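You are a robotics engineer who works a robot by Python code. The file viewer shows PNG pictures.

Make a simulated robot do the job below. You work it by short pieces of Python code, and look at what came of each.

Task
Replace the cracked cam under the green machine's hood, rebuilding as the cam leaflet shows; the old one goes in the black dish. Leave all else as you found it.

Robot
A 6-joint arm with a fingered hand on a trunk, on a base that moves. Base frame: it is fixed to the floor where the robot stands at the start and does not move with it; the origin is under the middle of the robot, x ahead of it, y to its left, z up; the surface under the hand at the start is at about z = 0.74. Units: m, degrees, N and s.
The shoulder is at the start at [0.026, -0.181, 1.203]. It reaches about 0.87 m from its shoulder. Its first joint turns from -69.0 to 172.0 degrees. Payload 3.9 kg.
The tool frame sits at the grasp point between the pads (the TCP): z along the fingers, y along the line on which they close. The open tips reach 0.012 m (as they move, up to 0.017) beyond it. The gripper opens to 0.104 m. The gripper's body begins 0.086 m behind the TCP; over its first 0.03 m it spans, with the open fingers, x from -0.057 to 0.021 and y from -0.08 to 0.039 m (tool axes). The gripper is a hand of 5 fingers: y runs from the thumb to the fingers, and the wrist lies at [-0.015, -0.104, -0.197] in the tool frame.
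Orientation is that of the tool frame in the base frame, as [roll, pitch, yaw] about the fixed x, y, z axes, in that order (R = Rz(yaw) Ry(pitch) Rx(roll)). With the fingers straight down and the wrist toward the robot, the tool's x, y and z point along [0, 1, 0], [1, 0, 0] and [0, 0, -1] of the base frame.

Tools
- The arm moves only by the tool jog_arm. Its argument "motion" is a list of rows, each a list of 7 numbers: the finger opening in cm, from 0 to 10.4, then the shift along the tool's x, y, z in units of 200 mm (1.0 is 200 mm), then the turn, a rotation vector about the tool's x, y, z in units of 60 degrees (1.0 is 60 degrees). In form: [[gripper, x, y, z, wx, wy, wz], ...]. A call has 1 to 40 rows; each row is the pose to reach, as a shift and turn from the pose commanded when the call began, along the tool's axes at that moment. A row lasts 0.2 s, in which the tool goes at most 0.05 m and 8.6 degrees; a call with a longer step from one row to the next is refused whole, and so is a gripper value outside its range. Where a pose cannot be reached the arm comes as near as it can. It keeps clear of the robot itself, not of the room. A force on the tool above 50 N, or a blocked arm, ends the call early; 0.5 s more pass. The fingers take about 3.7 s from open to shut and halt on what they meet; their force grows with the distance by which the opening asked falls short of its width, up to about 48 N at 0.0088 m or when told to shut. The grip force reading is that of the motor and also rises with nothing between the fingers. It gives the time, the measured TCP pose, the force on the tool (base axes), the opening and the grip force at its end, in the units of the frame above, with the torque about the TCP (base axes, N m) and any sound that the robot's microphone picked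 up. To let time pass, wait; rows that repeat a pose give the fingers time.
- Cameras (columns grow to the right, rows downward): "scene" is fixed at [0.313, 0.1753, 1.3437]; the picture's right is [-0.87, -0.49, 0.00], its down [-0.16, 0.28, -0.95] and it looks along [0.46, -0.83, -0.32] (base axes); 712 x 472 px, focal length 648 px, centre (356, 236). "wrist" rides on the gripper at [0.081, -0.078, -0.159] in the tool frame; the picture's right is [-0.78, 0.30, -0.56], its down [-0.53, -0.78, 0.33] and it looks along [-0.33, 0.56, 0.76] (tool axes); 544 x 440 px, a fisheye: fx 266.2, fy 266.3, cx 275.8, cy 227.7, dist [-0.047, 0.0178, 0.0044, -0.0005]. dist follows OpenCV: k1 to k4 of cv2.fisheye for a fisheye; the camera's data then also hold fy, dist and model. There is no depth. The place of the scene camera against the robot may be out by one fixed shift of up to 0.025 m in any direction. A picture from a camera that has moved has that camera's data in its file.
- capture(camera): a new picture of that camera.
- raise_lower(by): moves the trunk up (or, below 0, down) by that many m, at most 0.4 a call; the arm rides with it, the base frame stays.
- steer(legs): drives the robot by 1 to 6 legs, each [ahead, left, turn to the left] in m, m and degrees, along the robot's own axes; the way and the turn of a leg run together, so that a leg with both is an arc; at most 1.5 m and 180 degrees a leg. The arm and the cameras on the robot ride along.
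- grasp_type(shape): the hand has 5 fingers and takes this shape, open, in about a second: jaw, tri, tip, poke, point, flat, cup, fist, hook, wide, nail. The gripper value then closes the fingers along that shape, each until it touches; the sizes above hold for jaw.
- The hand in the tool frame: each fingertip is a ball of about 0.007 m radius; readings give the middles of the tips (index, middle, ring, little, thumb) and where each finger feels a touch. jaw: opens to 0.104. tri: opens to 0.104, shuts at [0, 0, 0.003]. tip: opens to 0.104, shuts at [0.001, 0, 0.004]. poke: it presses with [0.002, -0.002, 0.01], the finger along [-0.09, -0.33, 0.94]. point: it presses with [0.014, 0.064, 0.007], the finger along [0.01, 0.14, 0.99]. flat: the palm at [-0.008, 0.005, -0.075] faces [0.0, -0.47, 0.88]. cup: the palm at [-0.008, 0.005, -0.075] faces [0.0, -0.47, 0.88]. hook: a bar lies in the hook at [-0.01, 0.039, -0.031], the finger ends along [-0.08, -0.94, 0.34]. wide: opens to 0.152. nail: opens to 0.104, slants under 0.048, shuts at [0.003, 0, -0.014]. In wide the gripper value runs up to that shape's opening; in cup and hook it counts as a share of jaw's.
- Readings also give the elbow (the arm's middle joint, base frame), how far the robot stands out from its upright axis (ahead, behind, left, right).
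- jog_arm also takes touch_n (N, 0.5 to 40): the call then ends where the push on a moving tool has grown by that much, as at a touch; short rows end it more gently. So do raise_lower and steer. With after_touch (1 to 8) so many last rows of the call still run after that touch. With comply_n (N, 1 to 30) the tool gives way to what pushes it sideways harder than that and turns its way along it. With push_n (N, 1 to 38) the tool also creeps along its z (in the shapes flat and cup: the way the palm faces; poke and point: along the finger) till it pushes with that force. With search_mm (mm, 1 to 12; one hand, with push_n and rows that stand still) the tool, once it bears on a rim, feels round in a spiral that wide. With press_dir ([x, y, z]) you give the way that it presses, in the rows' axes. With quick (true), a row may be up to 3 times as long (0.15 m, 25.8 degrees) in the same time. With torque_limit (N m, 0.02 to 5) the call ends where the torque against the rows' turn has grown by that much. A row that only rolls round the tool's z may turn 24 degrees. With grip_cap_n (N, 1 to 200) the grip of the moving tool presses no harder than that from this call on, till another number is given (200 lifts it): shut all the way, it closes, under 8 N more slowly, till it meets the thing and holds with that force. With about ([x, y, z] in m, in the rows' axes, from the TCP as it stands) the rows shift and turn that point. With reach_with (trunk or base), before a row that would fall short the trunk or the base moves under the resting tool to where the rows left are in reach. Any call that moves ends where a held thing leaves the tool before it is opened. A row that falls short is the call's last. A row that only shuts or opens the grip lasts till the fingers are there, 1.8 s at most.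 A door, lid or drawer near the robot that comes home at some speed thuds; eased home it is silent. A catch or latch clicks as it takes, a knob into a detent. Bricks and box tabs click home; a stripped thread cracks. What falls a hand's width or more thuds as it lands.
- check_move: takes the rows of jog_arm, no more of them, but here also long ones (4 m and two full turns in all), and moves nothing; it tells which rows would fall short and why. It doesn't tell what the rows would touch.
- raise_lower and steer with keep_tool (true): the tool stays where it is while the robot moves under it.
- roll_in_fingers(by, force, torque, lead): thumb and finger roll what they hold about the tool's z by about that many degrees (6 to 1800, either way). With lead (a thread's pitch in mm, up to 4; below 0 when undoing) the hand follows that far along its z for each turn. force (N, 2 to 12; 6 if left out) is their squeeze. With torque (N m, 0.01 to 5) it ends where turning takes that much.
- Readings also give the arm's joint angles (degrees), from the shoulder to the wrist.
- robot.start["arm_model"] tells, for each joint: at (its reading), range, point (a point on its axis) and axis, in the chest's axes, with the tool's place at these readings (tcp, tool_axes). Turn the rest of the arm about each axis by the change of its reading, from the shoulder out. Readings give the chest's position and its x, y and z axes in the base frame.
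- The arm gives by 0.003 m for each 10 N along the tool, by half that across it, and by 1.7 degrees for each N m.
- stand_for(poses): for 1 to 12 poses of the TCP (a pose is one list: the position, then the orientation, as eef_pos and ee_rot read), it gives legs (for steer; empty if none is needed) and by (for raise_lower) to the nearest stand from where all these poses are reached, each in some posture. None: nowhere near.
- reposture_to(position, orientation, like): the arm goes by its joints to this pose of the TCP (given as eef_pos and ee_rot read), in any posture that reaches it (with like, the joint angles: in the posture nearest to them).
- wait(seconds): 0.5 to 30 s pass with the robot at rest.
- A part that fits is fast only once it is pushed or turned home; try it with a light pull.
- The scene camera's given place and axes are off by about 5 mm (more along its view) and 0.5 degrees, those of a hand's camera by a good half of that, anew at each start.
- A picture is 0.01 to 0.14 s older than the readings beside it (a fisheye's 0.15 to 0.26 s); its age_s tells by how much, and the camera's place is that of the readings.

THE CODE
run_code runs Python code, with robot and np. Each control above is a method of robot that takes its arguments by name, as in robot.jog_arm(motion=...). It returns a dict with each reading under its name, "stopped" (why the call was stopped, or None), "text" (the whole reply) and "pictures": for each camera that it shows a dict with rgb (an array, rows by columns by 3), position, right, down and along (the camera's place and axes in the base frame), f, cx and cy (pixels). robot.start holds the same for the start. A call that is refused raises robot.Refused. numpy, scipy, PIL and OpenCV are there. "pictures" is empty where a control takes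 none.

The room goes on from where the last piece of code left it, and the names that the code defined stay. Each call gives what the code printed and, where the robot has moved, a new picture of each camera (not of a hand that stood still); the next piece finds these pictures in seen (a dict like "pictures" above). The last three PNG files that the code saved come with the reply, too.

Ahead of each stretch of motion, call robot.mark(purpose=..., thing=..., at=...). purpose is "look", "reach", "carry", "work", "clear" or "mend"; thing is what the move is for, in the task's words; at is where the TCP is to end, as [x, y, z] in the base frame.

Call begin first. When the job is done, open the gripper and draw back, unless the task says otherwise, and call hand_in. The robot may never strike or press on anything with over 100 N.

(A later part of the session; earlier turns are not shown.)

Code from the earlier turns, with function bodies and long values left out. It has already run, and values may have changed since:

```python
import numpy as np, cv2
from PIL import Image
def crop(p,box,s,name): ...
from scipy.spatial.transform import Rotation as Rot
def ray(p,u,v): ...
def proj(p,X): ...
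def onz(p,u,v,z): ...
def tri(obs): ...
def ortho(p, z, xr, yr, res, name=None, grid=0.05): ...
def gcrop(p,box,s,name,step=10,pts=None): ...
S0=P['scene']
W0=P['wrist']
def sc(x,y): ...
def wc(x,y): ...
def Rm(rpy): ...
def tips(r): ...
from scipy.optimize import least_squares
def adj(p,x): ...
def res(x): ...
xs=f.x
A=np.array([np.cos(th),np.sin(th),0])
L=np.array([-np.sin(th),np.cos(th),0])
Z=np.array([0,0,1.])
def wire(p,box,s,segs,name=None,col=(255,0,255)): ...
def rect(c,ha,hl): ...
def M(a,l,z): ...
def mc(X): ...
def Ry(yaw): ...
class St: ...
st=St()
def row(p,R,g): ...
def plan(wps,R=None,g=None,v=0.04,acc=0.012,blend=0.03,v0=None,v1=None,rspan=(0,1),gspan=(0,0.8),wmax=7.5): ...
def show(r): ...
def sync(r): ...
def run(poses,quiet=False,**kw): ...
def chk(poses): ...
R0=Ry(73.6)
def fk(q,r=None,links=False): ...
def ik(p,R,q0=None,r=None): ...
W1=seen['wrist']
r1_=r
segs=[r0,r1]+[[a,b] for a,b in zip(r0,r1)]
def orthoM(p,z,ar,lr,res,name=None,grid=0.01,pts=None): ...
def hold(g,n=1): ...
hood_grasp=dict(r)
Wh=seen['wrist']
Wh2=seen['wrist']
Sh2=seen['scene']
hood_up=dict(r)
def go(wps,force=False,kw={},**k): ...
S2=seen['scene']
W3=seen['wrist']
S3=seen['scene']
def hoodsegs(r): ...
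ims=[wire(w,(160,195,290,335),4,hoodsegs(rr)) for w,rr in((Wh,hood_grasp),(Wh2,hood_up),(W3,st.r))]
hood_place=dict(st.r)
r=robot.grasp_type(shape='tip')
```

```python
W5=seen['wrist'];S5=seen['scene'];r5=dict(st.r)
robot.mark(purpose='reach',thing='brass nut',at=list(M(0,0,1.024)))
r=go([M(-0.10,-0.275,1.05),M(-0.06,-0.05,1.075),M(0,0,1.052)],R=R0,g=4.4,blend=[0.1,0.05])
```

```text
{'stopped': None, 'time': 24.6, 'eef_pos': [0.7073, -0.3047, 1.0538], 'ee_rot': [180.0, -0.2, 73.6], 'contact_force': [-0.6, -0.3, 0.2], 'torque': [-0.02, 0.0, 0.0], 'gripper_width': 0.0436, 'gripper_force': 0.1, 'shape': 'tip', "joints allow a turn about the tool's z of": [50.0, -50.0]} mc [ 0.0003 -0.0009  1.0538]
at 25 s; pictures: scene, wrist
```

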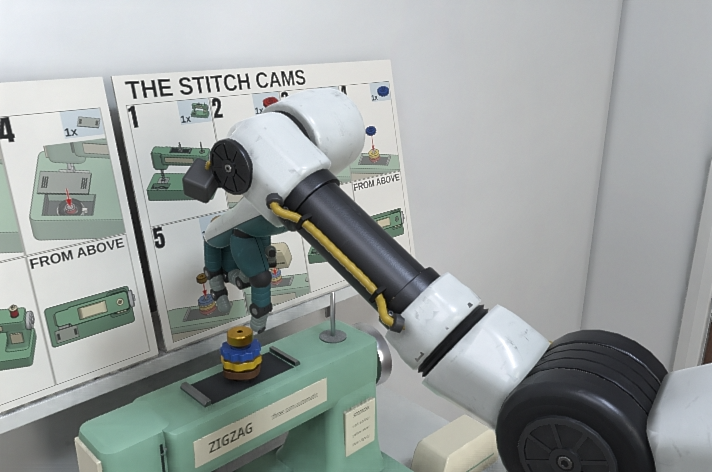

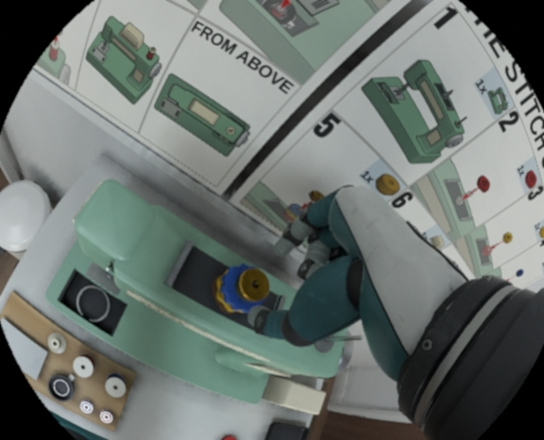

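```python
W6=seen['wrist'];S6=seen['scene'];r6=dict(st.r)
def avg(cam,n=4):
    rs=[robot.capture(camera=cam) for _ in range(n)]
    p=dict(rs[-1]['pictures'][cam]);p['rgb']=np.mean([q['pictures'][cam]['rgb'] for q in rs],0).round().astype(np.uint8)
    return p,rs[-1]
W6,rc=avg('wrist');print(rc['text']);print(W6['position'],seen['wrist']['position'])
for w,rr in((W0,robot.start),(W1,r1_),(Wh,hood_grasp),(Wh2,hood_up),(W5,r5),(W6,r6)):
    R=Rm(rr['ee_rot']);print(R.T@(w['position']-rr['eef_pos']),R.T@w['right'],R.T@w['along'])
print(r6['fingertips'])
gcrop(W6,(200,225,320,345),9,'a.png',pts=tips(r6)[[0,4]])
gcrop(adj(S6,xs),(200,285,290,390),10,'b.png',pts=tips(r6)[[0,4]])
```

```text
taken
[ 0.6562 -0.2038  1.2133] [ 0.6562 -0.2038  1.2133]
[ 0.0812 -0.0777 -0.1614] [-0.778   0.2947 -0.5549] [-0.3329  0.5555  0.7619]
[ 0.0805 -0.0796 -0.1604] [-0.7758  0.2965 -0.5569] [-0.3346  0.5549  0.7616]
[ 0.0813 -0.0792 -0.1597] [-0.7771  0.2964 -0.5552] [-0.3328  0.5554  0.7621]
[ 0.0813 -0.0802 -0.1596] [-0.7755  0.2957 -0.5579] [-0.3345  0.5569  0.7603]
[ 0.0807 -0.0786 -0.1597] [-0.7746  0.2977 -0.5581] [-0.3348  0.5556  0.7612]
[ 0.0829 -0.0775 -0.1592] [-0.7759  0.2974 -0.5562] [-0.3348  0.5533  0.7628]
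[[0.0002, 0.029, 0.0042], [-0.0093, -0.0037, -0.0467], [-0.0251, -0.0072, -0.0546], [-0.0359, -0.0081, -0.06], [0.0004, -0.0296, 0.0035]]
at 25 s; pictures: a.png, b.png
```

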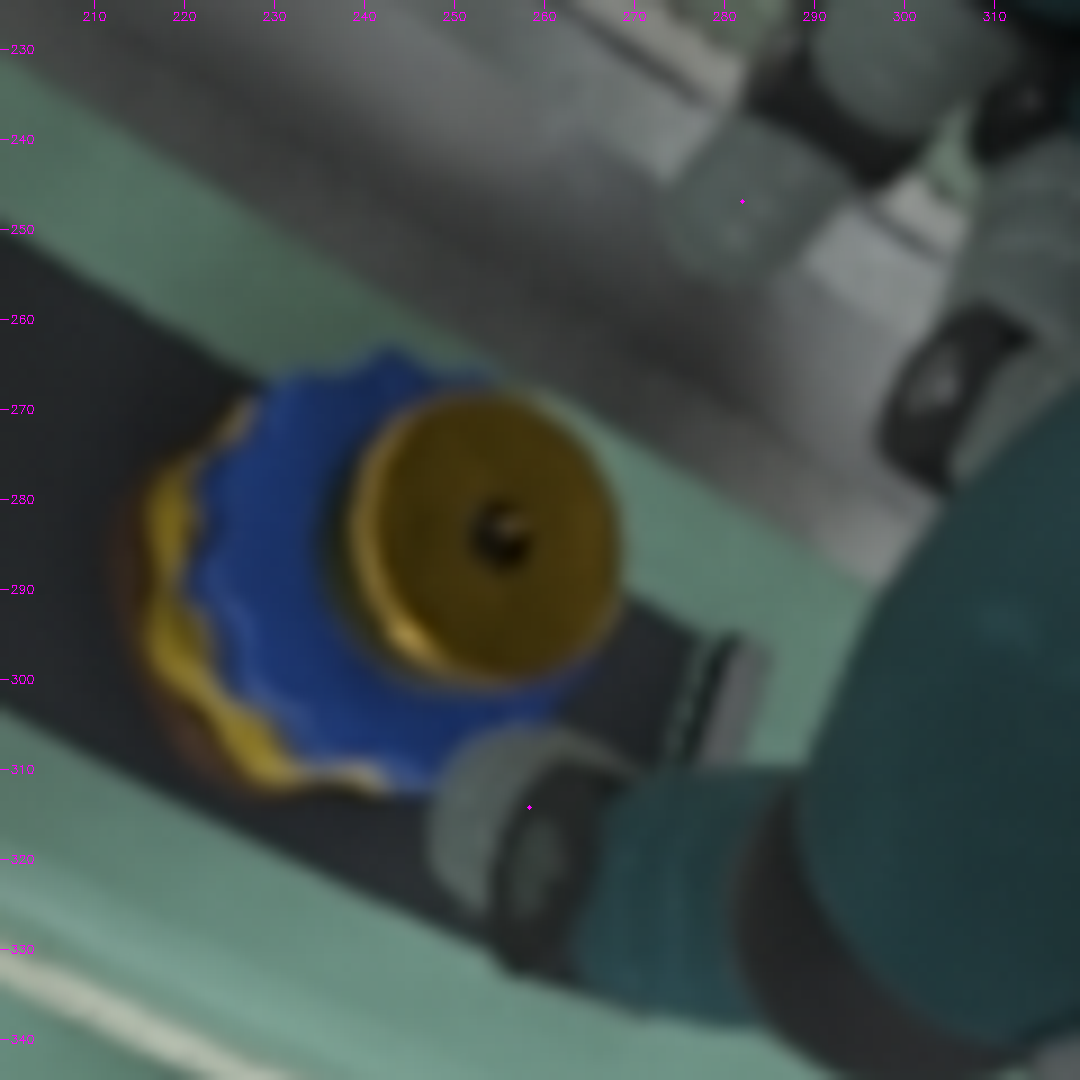

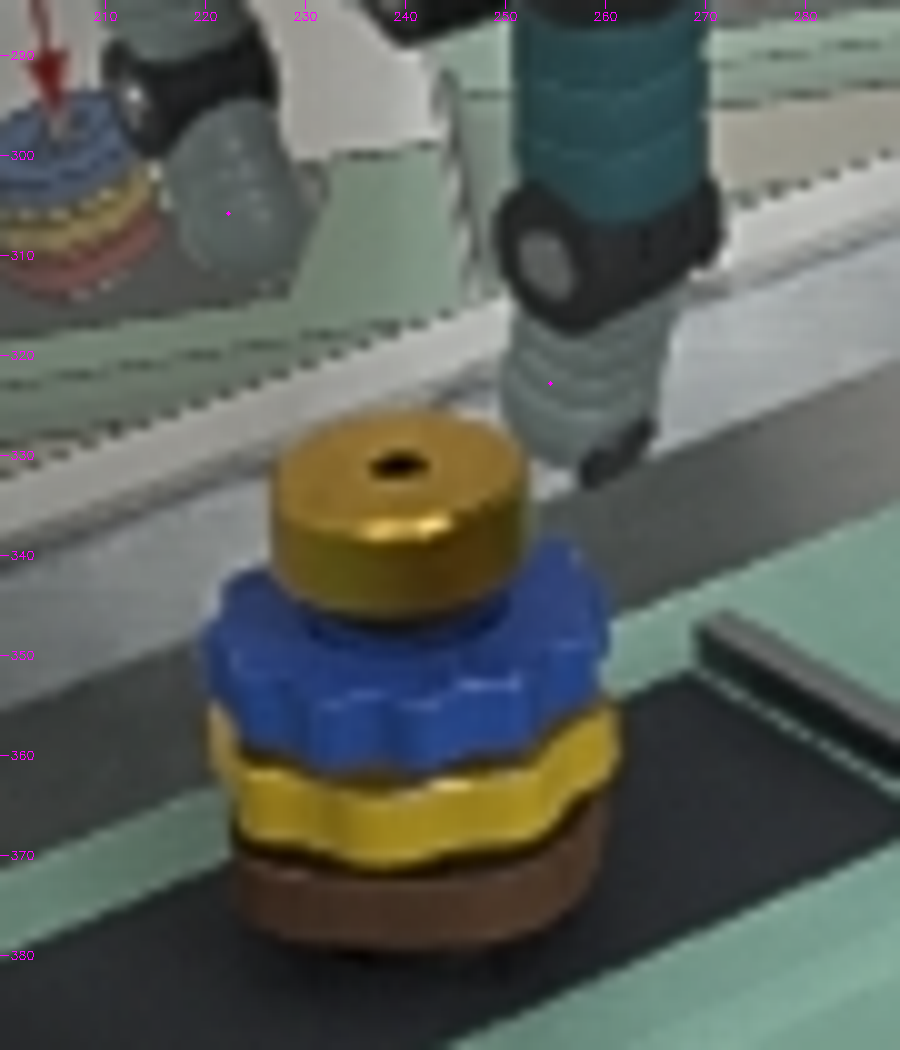

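```python
lst=((W0,robot.start),(W1,r1_),(Wh,hood_grasp),(Wh2,hood_up),(W3,hood_place),(W5,r5),(W6,r6))
def camR(w): return np.array([w['right'],w['down'],w['along']]).T
Rtc=Rot.from_matrix([Rm(rr['ee_rot']).T@camR(w) for w,rr in lst]).mean().as_matrix();ptc=np.array([0.0812,-0.0784,-0.1594])
def tcp(w):
    R=Rot.from_matrix(camR(w)@Rtc.T).as_matrix();return w['position']-R@ptc,R
def eul(R): 
    e=Rot.from_matrix(R).as_euler('xyz',degrees=True);e[0]%=360;return e.round(2)
for w,rr in lst: p,R=tcp(w);print(mc(p),eul(R),mc(rr['eef_pos']),rr['ee_rot'])
def tipsW(w,r): p,R=tcp(w);return p+np.array(r['fingertips'])@R.T
T0=tipsW(W0,robot.start);T1=tipsW(W1,r1_);T6=tipsW(W6,r6)
known=[(T0[0],(426.3,324.0)),(T0[4],(549.5,350.0)),(T1[0],(207.3,291.8)),(T1[1],(220.5,287.5)),(T1[2],(232.8,279.7)),(T1[4],(264.5,317)),(T6[0],(224,305.8)),(T6[4],(257.3,323.5))]
f=least_squares(res,np.zeros(6));xs=f.x;print(xs,f.fun)
Sa=adj(S0,xs)
X,e=tri([(Sa,239.4,331),(W6,255.2,284.2)]);print('nut top',mc(X),e)
print(proj(W6,T6[[0,4]]))
def circ(c,r): return [c+r*(A*np.cos(t)+L*np.sin(t)) for t in np.linspace(0,2*np.pi,25)]
nutX=X
sg=[circ(X,0.0125),circ(X-Z*0.011,0.0125),circ(X-Z*0.014,0.02),circ(X-Z*0.022,0.02),circ(X-Z*0.044,0.02)]
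wire(adj(S6,xs),(200,285,290,390),10,sg,'a.png');wire(W6,(200,225,320,345),9,sg,'b.png')
```

```text
[-0.2188 -0.1277  1.0661] [180.02  -0.05  90.  ] [-0.2195 -0.1281  1.0642] [-179.9, 0.1, 90.1]
[-0.0017  0.0044  1.0697] [179.9   -0.27  73.58] [-0.0005  0.0052  1.0686] [179.9, -0.3, 73.6]
[-0.0004  0.0037  1.005 ] [180.47  -0.1   73.69] [0.0003 0.0033 1.0048] [-179.5, 0.0, 73.7]
[0.0013 0.0033 1.0772] [179.97   0.35  73.51] [0.0027 0.0033 1.0768] [-179.9, 0.3, 73.5]
[-0.0778 -0.2873  0.7753] [180.11   0.32  73.58] [-0.078  -0.2885  0.7746] [-180.0, 0.3, 73.5]
[-0.0909 -0.2861  0.8717] [180.     0.42  73.58] [-0.0908 -0.2854  0.8712] [-180.0, 0.3, 73.5]
[0.0007 0.0007 1.0535] [180.12  -0.17  73.56] [ 0.0003 -0.0009  1.0538] [180.0, -0.2, 73.6]
[-0.0107  0.0013  0.0061 -0.0001  0.0078 -0.002 ] [ 0.8252 -0.2591 -0.3375 -0.2611  0.9645 -0.8436  0.4251 -0.5138  0.3725
  0.4806 -0.6196 -0.8647 -0.3732  1.0451 -1.5549  0.5048  0.5112  0.3904
  0.717   0.2993  0.0645  0.4761  0.4387 -0.1855 -0.7622  0.0928  0.434
 -0.0118  1.1105 -0.2879]
nut top [-0.003   0.0033  1.0335] [0.0008, 0.0008]
[[280.4511 245.4953]
 [256.5227 312.7507]]
at 25 s; pictures: a.png, b.png
```

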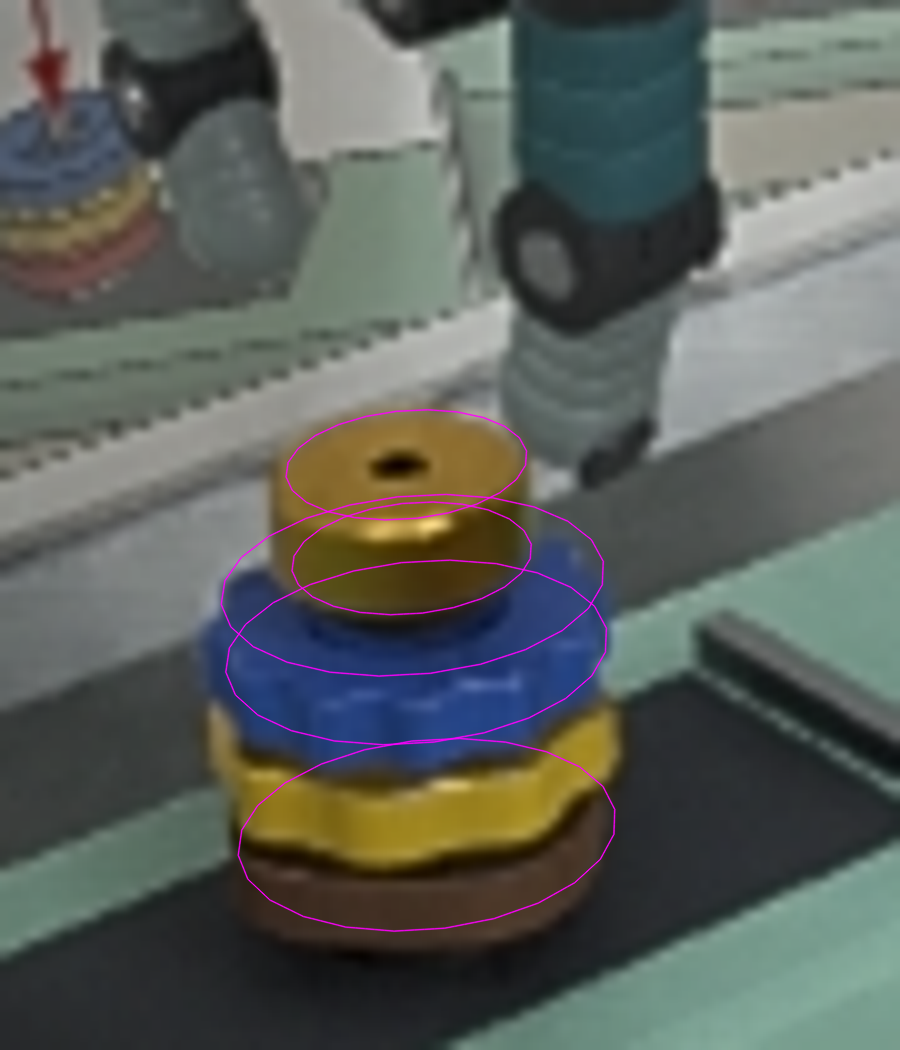

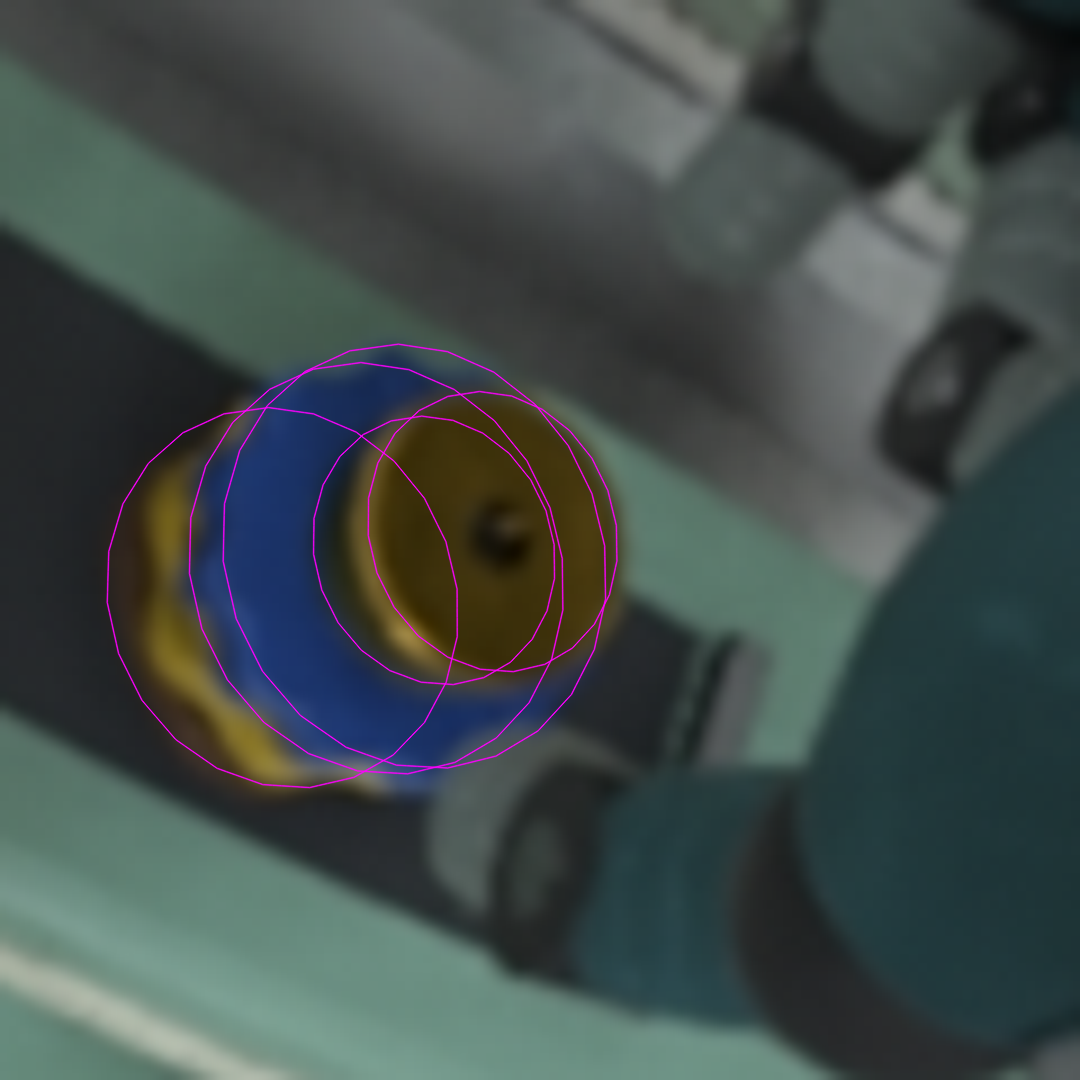

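```python
X,e=tri([(Sa,239.4-0.96,331+0.77),(W6,255.2-0.8,284.2-2)]);p6,R6=tcp(W6);print(mc(X),e,mc(X)-mc(p6))
for z in(1.028,1.030,1.032,1.034): print(z,mc(onz(W6,255.2-0.8,284.2-2,z))-mc(p6),mc(onz(Sa,239.4-0.96,331+0.77,z))-mc(p6))
orthoM(W6,0.981,(-0.06,0.07),(-0.08,0.08),0.00016,'a.png')
orthoM(adj(S6,xs),0.981,(-0.06,0.07),(-0.08,0.08),0.00016,'b.png')
```

```text
[-0.0014  0.0036  1.032 ] [0.0006, 0.0006] [-0.0021  0.003  -0.0215]
1.028 [-0.0007  0.0007 -0.0255] [ 0.0045 -0.0007 -0.0255]
1.03 [-0.0015  0.0016 -0.0235] [ 0.0012  0.0014 -0.0235]
1.032 [-0.0023  0.0024 -0.0215] [-0.002   0.0036 -0.0215]
1.034 [-0.0032  0.0033 -0.0195] [-0.0053  0.0058 -0.0195]
at 25 s; pictures: a.png, b.png
```

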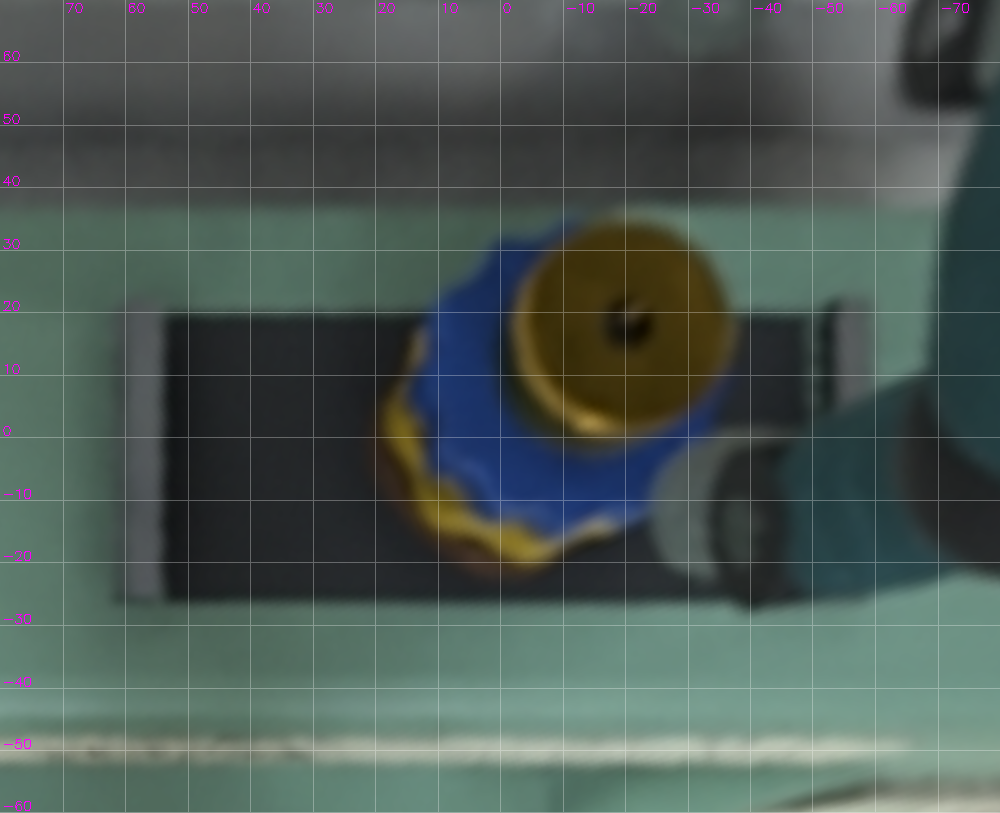

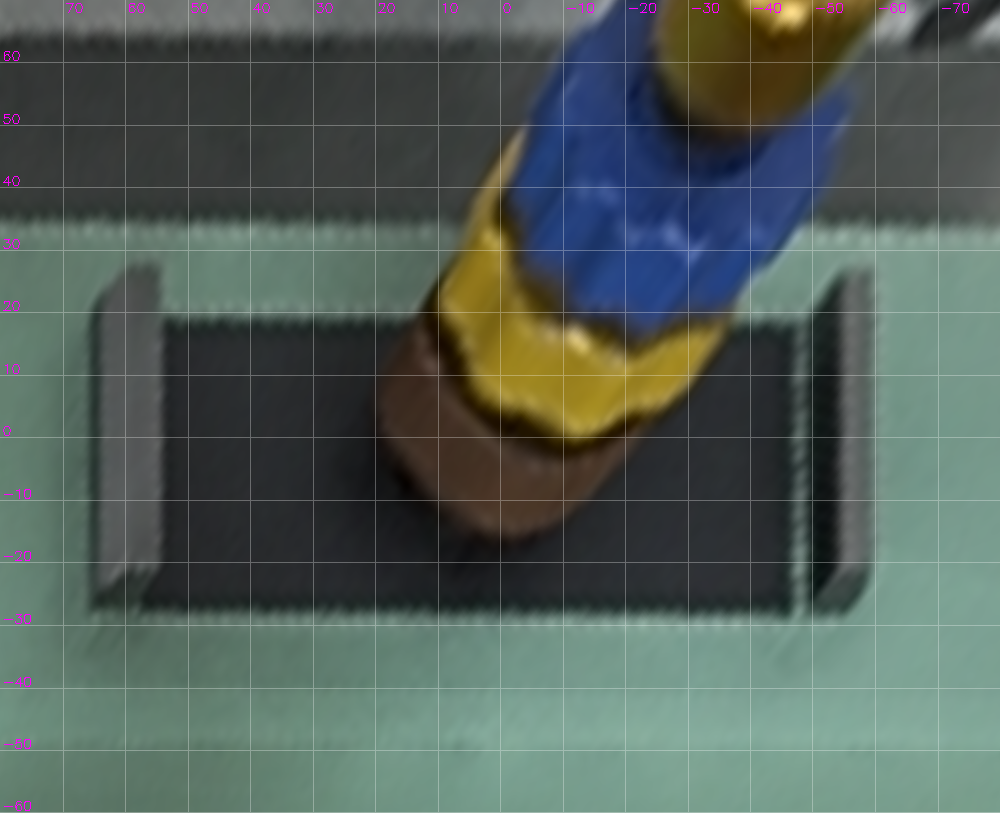

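```python
def here():
    w=robot.capture(camera='wrist')['pictures']['wrist'];p,R=tcp(w);print('cam tcp',mc(p),eul(R),'cmd',mc(st.p),eul(st.R));return w
st.p=p6.copy()
r=run(plan([M(-0.0012,0.0035,1.042),M(-0.0012,0.0035,1.0305)],v=0.005,acc=0.005),touch_n=3)
W7=here()
if not r['stopped']:
    r=run(hold(1.5,3),grip_cap_n=15);print(r['fingertips'])
W8=here();S8=robot.capture(camera='scene')['pictures']['scene']
gcrop(W8,(210,225,330,345),8,'a.png');gcrop(S8,(200,295,290,390),10,'b.png')
```

```text
{'stopped': None, 'time': 26.3, 'eef_pos': [0.7063, -0.2988, 1.0305], 'ee_rot': [180.0, -0.2, 73.6], 'contact_force': [-0.5, 0.2, -0.2], 'torque': [0.0, 0.03, 0.04], 'gripper_width': 0.0436, 'gripper_force': 0.1, 'shape': 'tip', "joints allow a turn about the tool's z of": [50.0, -50.0]} mc [-0.0024  0.0045  1.0305]
cam tcp [-0.0027  0.0043  1.03  ] [180.01  -0.13  73.42] cmd [-0.0012  0.0035  1.0305] [180.    0.   73.6]
{'stopped': None, 'time': 28.0, 'eef_pos': [0.7064, -0.299, 1.0302], 'ee_rot': [180.0, -0.2, 73.6], 'contact_force': [0.5, 0.4, -0.3], 'mean force': [-0.13, -0.1, -0.06], 'torque': [0.01, 0.0, 0.0], 'gripper_width': 0.0246, 'gripper_force': 6.5, 'shape': 'tip', 'touch': [[-0.0007, 0.0149, 0.004], None, None, None, [-0.0002, -0.0131, 0.0025]], "joints allow a turn about the tool's z of": [50.0, -50.0]} mc [-0.0022  0.0043  1.0302]
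[[0.0011, 0.019, 0.0035], [-0.0085, -0.0032, -0.0585], [-0.025, -0.0069, -0.0637], [-0.0366, -0.0064, -0.0696], [0.0005, -0.0191, 0.0029]]
cam tcp [-0.0026  0.0042  1.0296] [180.    -0.12  73.42] cmd [-0.0012  0.0035  1.0305] [180.    0.   73.6]
at 28 s; pictures: scene, wrist, a.png, b.png
```

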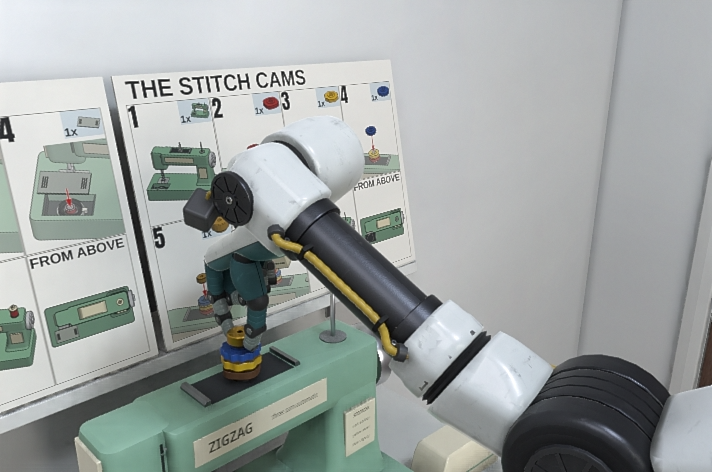

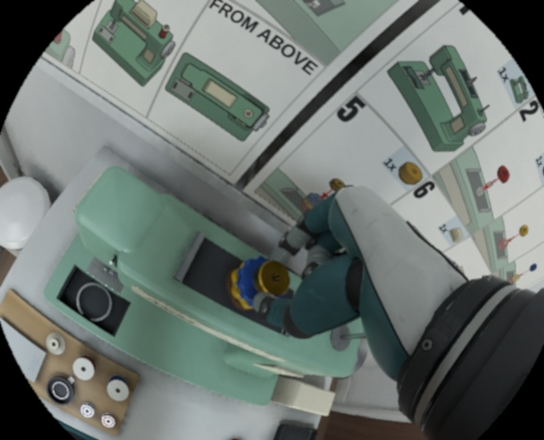

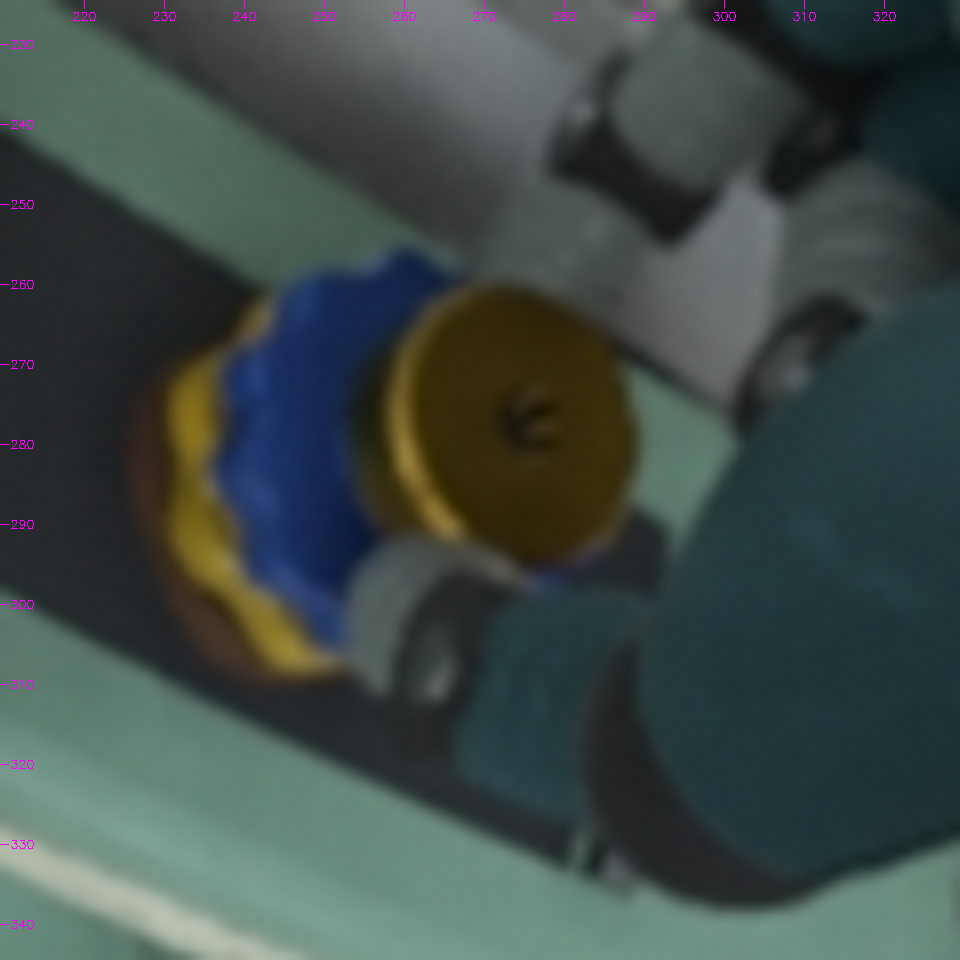

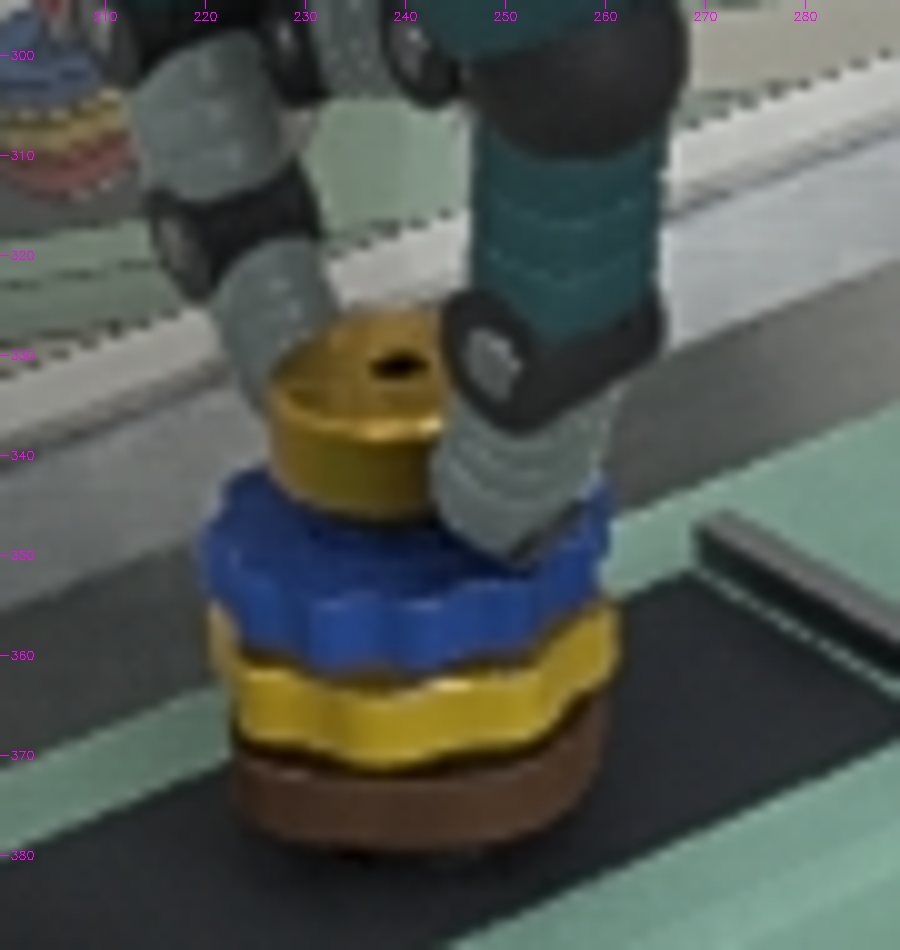

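```python
robot.mark(purpose='work',thing='brass nut',at=list(M(-0.002,0.004,1.06)))
r=run(hold(0,2),grip_cap_n=20);print(r['fingertips'])
nut_grasp=dict(r);nut_cmd=st.p.copy();W9=here()
r=run(plan([st.p+Z*0.005],v=0.001,acc=0.001),touch_n=10);print(r['fingertips'])
W10=here();S10=robot.capture(camera='scene')['pictures']['scene']
gcrop(W10,(210,225,330,345),8,'a.png');gcrop(S10,(200,295,290,390),10,'b.png')
```

```text
{'stopped': None, 'time': 28.6, 'eef_pos': [0.7063, -0.2988, 1.0303], 'ee_rot': [-179.9, -0.2, 73.6], 'contact_force': [-0.1, 1.3, -0.3], 'mean force': [-0.36, 0.17, 0.3], 'torque': [0.04, -0.01, 0.04], 'gripper_width': 0.0238, 'gripper_force': 9.2, 'shape': 'tip', 'touch': [[0.0005, 0.016, 0.0044], None, None, None, [0.0001, -0.0127, 0.0031]], "joints allow a turn about the tool's z of": [50.0, -50.0]} mc [-0.0024  0.0045  1.0303]
[[0.0002, 0.0185, 0.0038], [-0.0084, -0.0017, -0.059], [-0.0252, -0.0042, -0.0644], [-0.0372, -0.005, -0.0708], [0.0005, -0.0191, 0.0029]]
cam tcp [-0.0027  0.0043  1.0297] [180.02  -0.13  73.43] cmd [-0.0012  0.0035  1.0305] [180.    0.   73.6]
{'stopped': None, 'time': 30.2, 'eef_pos': [0.7074, -0.2989, 1.0322], 'ee_rot': [180.0, -0.2, 73.6], 'contact_force': [0.1, 1.8, -6.7], 'torque': [-0.06, -0.01, -0.06], 'gripper_width': 0.0243, 'gripper_force': 19.6, 'shape': 'tip', 'touch': [[0.0079, 0.0115, 0.0052], None, None, None, [-0.0013, -0.0112, 0.0026]], "joints allow a turn about the tool's z of": [50.0, -50.0]} mc [-0.0013  0.0047  1.0322]
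[[0.0096, 0.0147, 0.0045], [-0.0084, -0.0017, -0.059], [-0.0252, -0.0042, -0.0644], [-0.0372, -0.005, -0.0708], [-0.0009, -0.0161, 0.0033]]
cam tcp [-0.0039  0.0037  1.0325] [180.06  -0.19  73.54] cmd [-0.0012  0.0035  1.0355] [180.    0.   73.6]
at 30 s; pictures: scene, wrist, a.png, b.png
```

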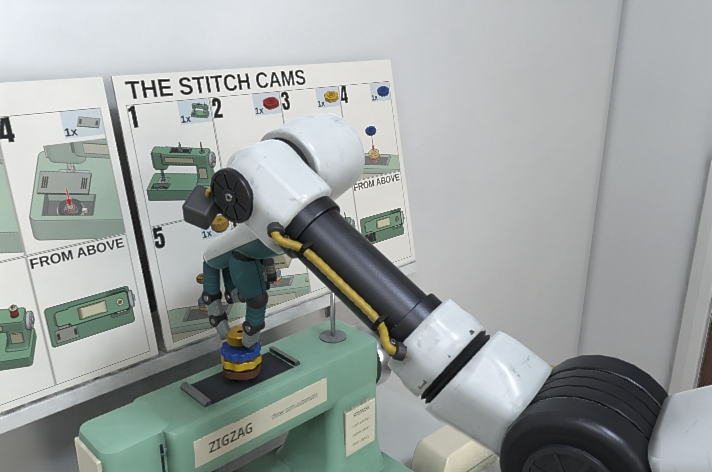

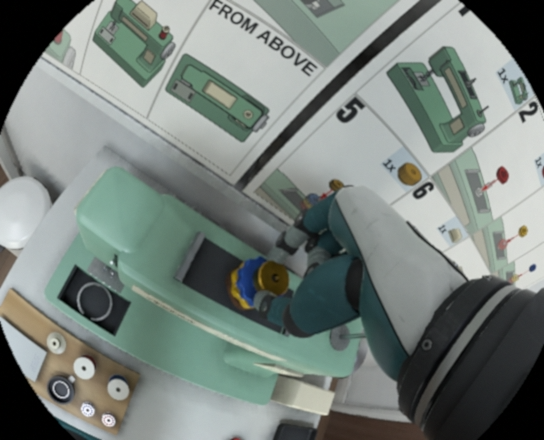

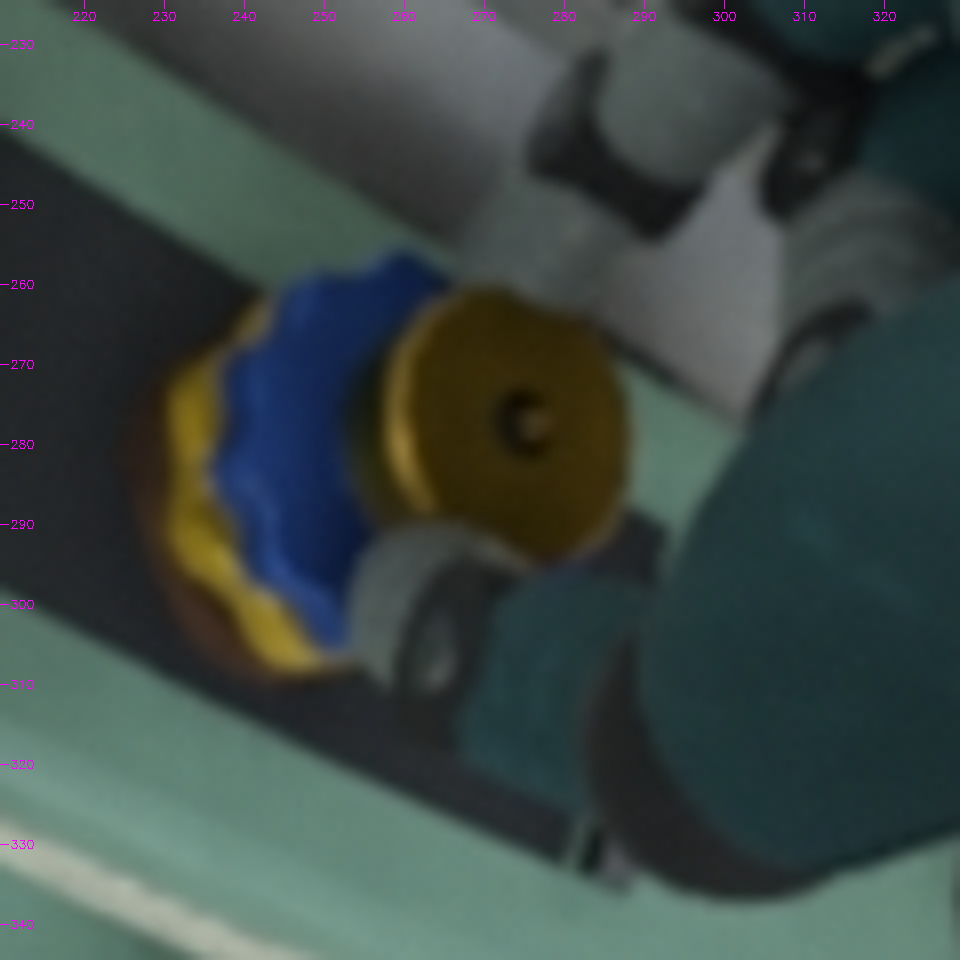

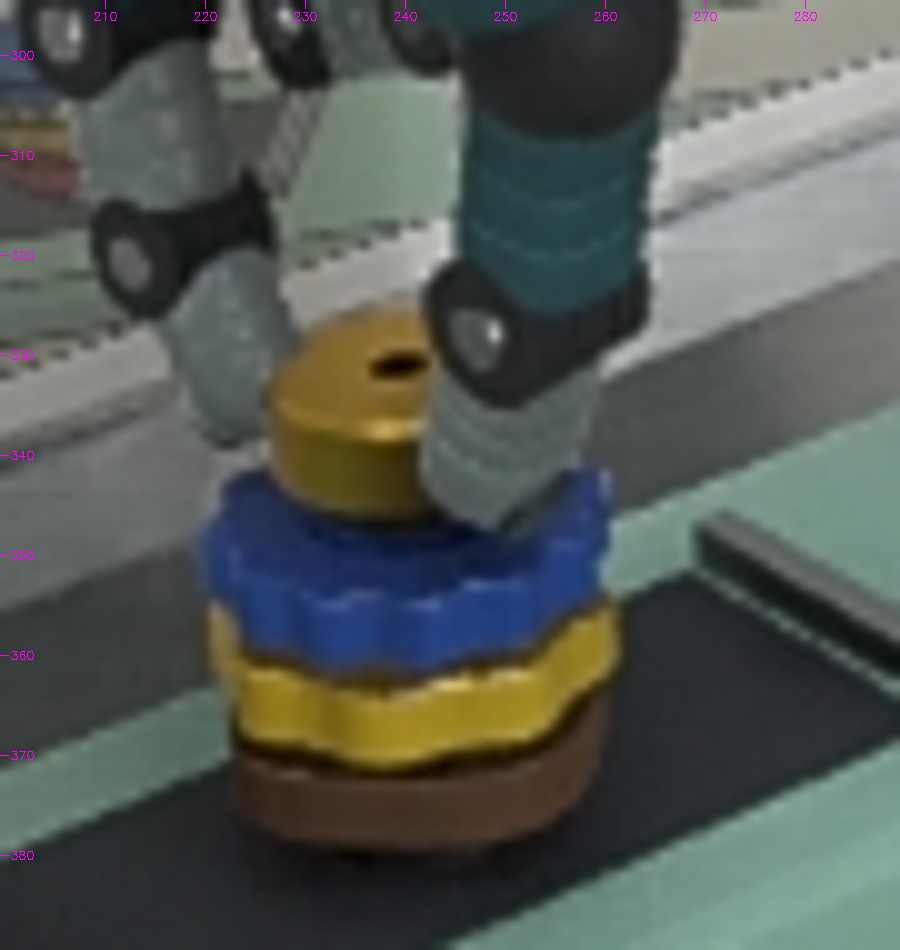

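```python
r=robot.wait(seconds=0.5);show(r);print(r['fingertips'])
def rectify(p,c,ex,ey,w,h,res):
    xs_=np.arange(-w/2,w/2,res);ys_=np.arange(-h/2,h/2,res);Xg,Yg=np.meshgrid(xs_,ys_)
    uv=proj(p,c+Xg.reshape(-1,1)*ex+Yg.reshape(-1,1)*ey).astype(np.float32)
    return cv2.remap(p['rgb'],uv[:,0].reshape(Xg.shape),uv[:,1].reshape(Xg.shape),cv2.INTER_CUBIC)
dn=-(Z+0.195*A);dn/=np.linalg.norm(dn);c5=np.array([0.7888,-0.3411,1.061])
Image.fromarray(rectify(W1,c5+L*0.25-dn*0.05,-L,dn,0.45,0.28,0.0004)).save('a.png')
Sm=dict(Sa);Sm['rgb']=np.mean([s['rgb'] for s in(S0,S2,S3,S5)],0).astype(np.uint8)
Image.fromarray(rectify(Sm,c5-L*0.13-dn*0.06,-L,dn,0.40,0.28,0.0003)).save('b.png')
```

```text
{'stopped': None, 'time': 30.7, 'eef_pos': [0.707, -0.2986, 1.0323], 'ee_rot': [-179.9, -0.2, 73.6], 'contact_force': [-0.6, 4.6, -5.4], 'mean force': [-1.38, 2.76, -6.18], 'torque': [0.02, -0.01, 0.0], 'gripper_width': 0.0229, 'gripper_force': 20.5, 'shape': 'tip', 'touch': [[0.0082, 0.0108, 0.004], None, None, None, [-0.001, -0.0113, 0.0024]]} mc [-0.0018  0.0049  1.0323]
[[0.0101, 0.0139, 0.0039], [-0.0084, -0.0017, -0.059], [-0.0252, -0.0042, -0.0644], [-0.0372, -0.005, -0.0708], [-0.0007, -0.0166, 0.002]]
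at 31 s; pictures: scene, wrist, a.png, b.png
```

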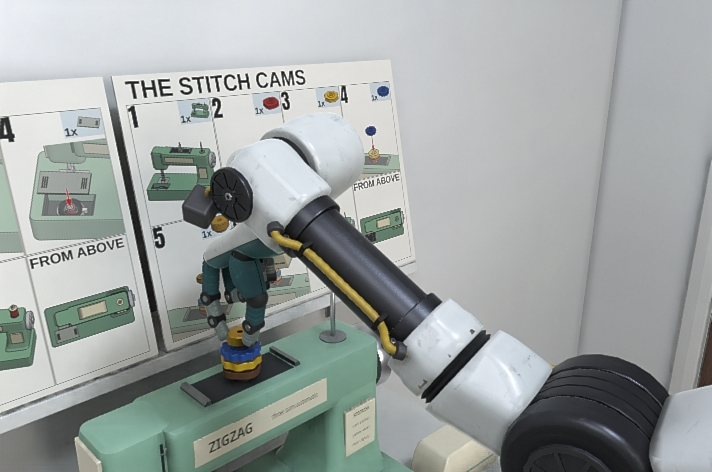

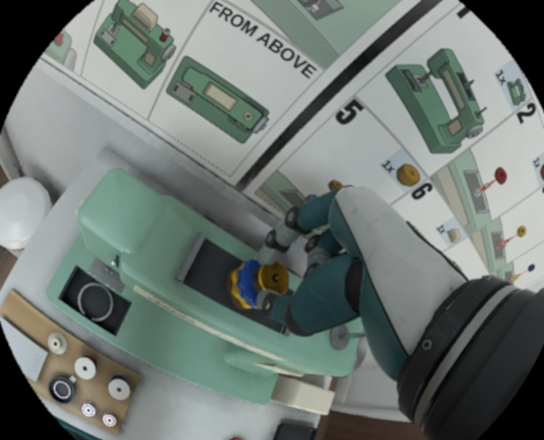

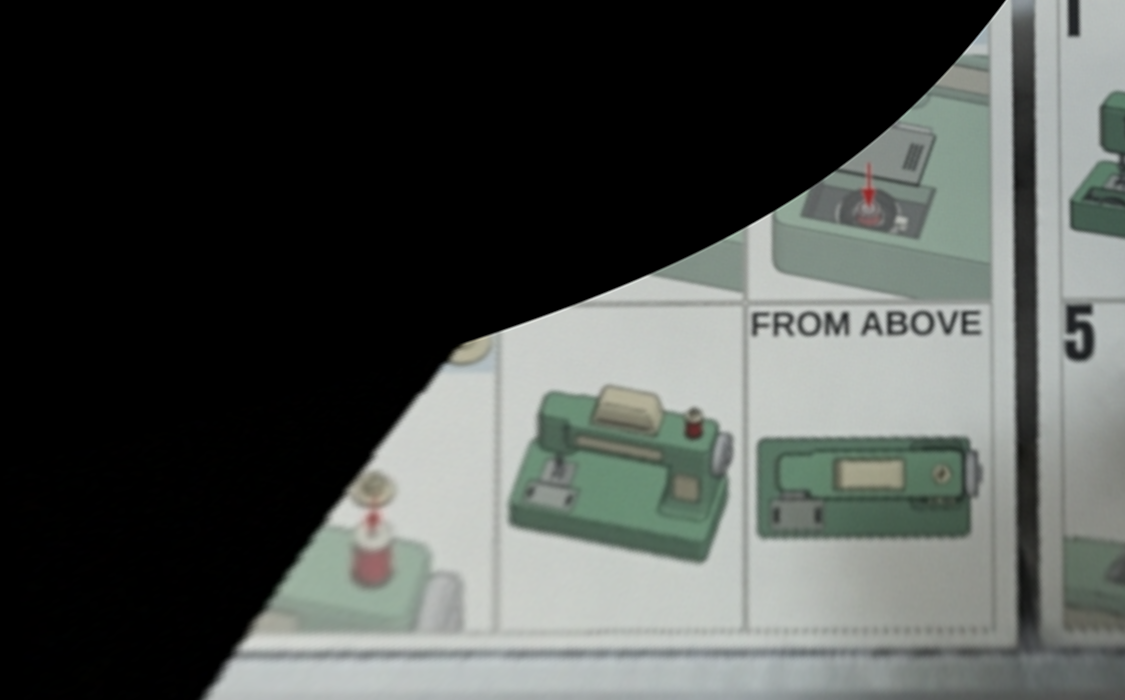

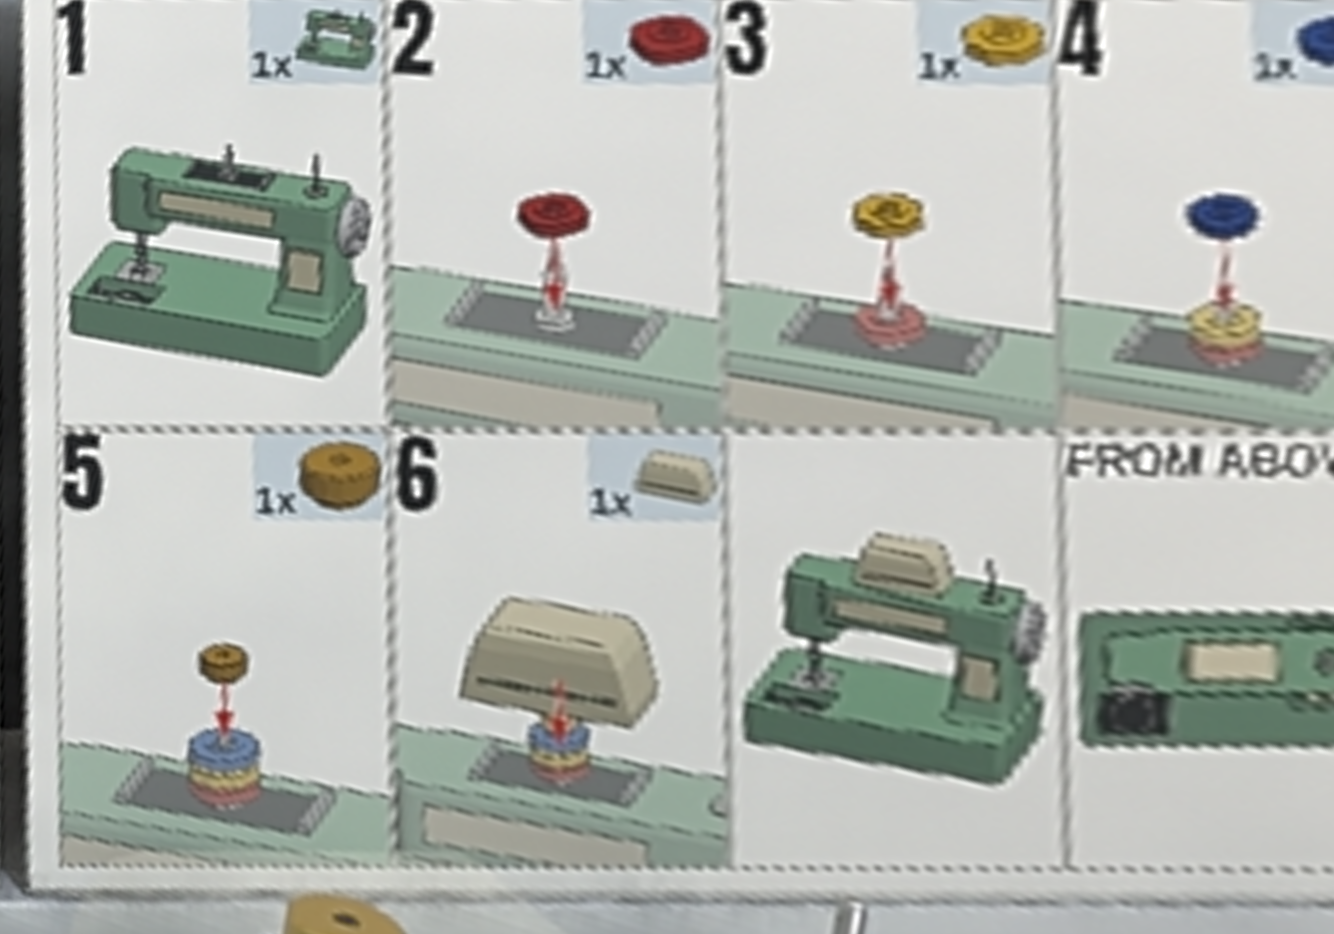

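```python
robot.mark(purpose='mend',thing='brass nut',at=list(M(-0.002,0.006,1.03)))
r=run([(st.p-Z*0.002,st.R,4.0)]*2,quiet=True);print(r['gripper_width'])
r=run(plan([M(-0.003,0.005,1.062)],g=5.0,v=0.015),quiet=True)
r=robot.grasp_type(shape='tri');st.r=r;st.g=10.4;print(r['text'])
```

```text
0.0412
time: 33.7
eef_pos: [0.7039, -0.2971, 1.0618]
ee_rot: [-179.8, -0.2, 73.6]
contact_force: [0.5, 0.2, 0.5]
torque: [0.0, -0.02, 0.02]
gripper_width: 0.0939
gripper_force: 0.0
shape: tri
fingertips: [[0.0076, 0.0553, 0.004], [-0.0085, 0.0557, 0.0039], [-0.0247, -0.0071, -0.0555], [-0.0357, -0.0079, -0.0617], [0.0006, -0.0592, 0.0016]]
joint angles: [70.5, 4.3, 0.0, 58.7, -6.1, -89.6, 11.1]
elbow: [0.3414, -0.2059, 1.1024]
trunk travel left (down, up): [-0.308, 0.149]
robot x, y, heading: [-0.0028, -0.0007, 0.1]
stands out: [0.776, 0.284, 0.284, 0.364]
chest position: [-0.0107, -0.003, 1.2043]
chest axes: [[0.9981, 0.0001, -0.062], [0.0, 1.0, 0.0023], [0.062, -0.0023, 0.9981]]
at 34 s; pictures: scene, wrist
```

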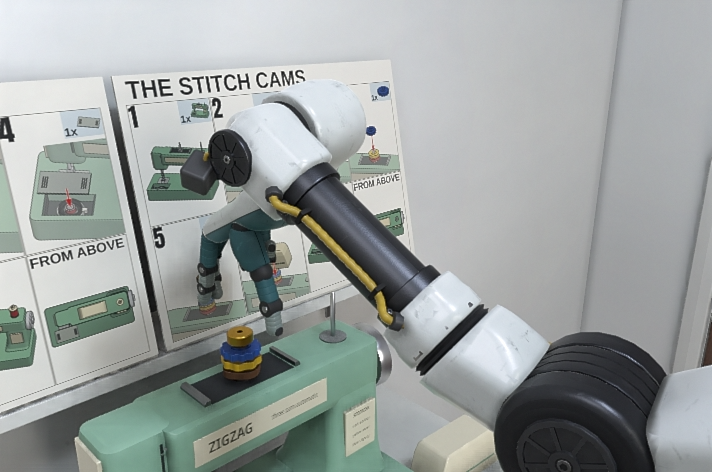

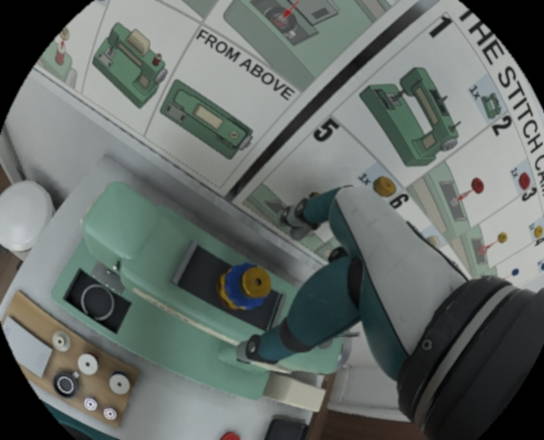

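```python
W11=here();print(mc(r['eef_pos']))
st.p=st.p-A*0.0013+L*0.0007-Z*0.0004
robot.mark(purpose='reach',thing='brass nut',at=list(M(-0.003,0.004,1.0295)))
r=run(plan([M(-0.003,0.004,1.045),M(-0.003,0.004,1.0295)],g=4.2,v=0.004,acc=0.004),touch_n=3)
if not r['stopped']:
    r=run(hold(0,5),grip_cap_n=24);print(r['fingertips'])
W12=here();S12=robot.capture(camera='scene')['pictures']['scene']
gcrop(W12,(210,225,330,345),8,'a.png');gcrop(S12,(200,295,290,390),10,'b.png')
```

```text
cam tcp [-0.0048  0.0049  1.0612] [180.16  -0.24  73.49] cmd [-0.003  0.005  1.062] [180.    0.   73.6]
[-0.0052  0.0054  1.0618]
{'stopped': None, 'time': 38.2, 'eef_pos': [0.7058, -0.3011, 1.0295], 'ee_rot': [-179.8, -0.2, 73.6], 'contact_force': [0.0, 0.1, 0.0], 'torque': [0.02, -0.04, -0.01], 'gripper_width': 0.0405, 'gripper_force': 0.0, 'shape': 'tri', "joints allow a turn about the tool's z of": [50.0, -50.0]} mc [-0.0022  0.0021  1.0295]
{'stopped': None, 'time': 40.8, 'eef_pos': [0.706, -0.3013, 1.0294], 'ee_rot': [-180.0, -0.3, 73.5], 'contact_force': [-0.3, -1.2, 0.9], 'mean force': [0.58, -0.13, 0.12], 'torque': [0.01, -0.02, -0.05], 'gripper_width': 0.0186, 'gripper_force': 18.0, 'shape': 'tri', 'touch': [[0.0071, 0.0128, 0.0042], [-0.0062, 0.0125, 0.0037], None, None, [-0.0007, -0.012, 0.0027]], "joints allow a turn about the tool's z of": [50.0, -50.0]} mc [-0.002   0.002   1.0294]
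[[0.0096, 0.0171, 0.0036], [-0.0091, 0.0164, 0.0037], [-0.0252, -0.0052, -0.0657], [-0.0373, -0.0064, -0.07], [0.0016, -0.0163, 0.0029]]
cam tcp [-0.001   0.0029  1.0285] [180.03  -0.24  73.47] cmd [-0.003   0.004   1.0295] [180.    0.   73.6]
at 41 s; pictures: scene, wrist, a.png, b.png
```

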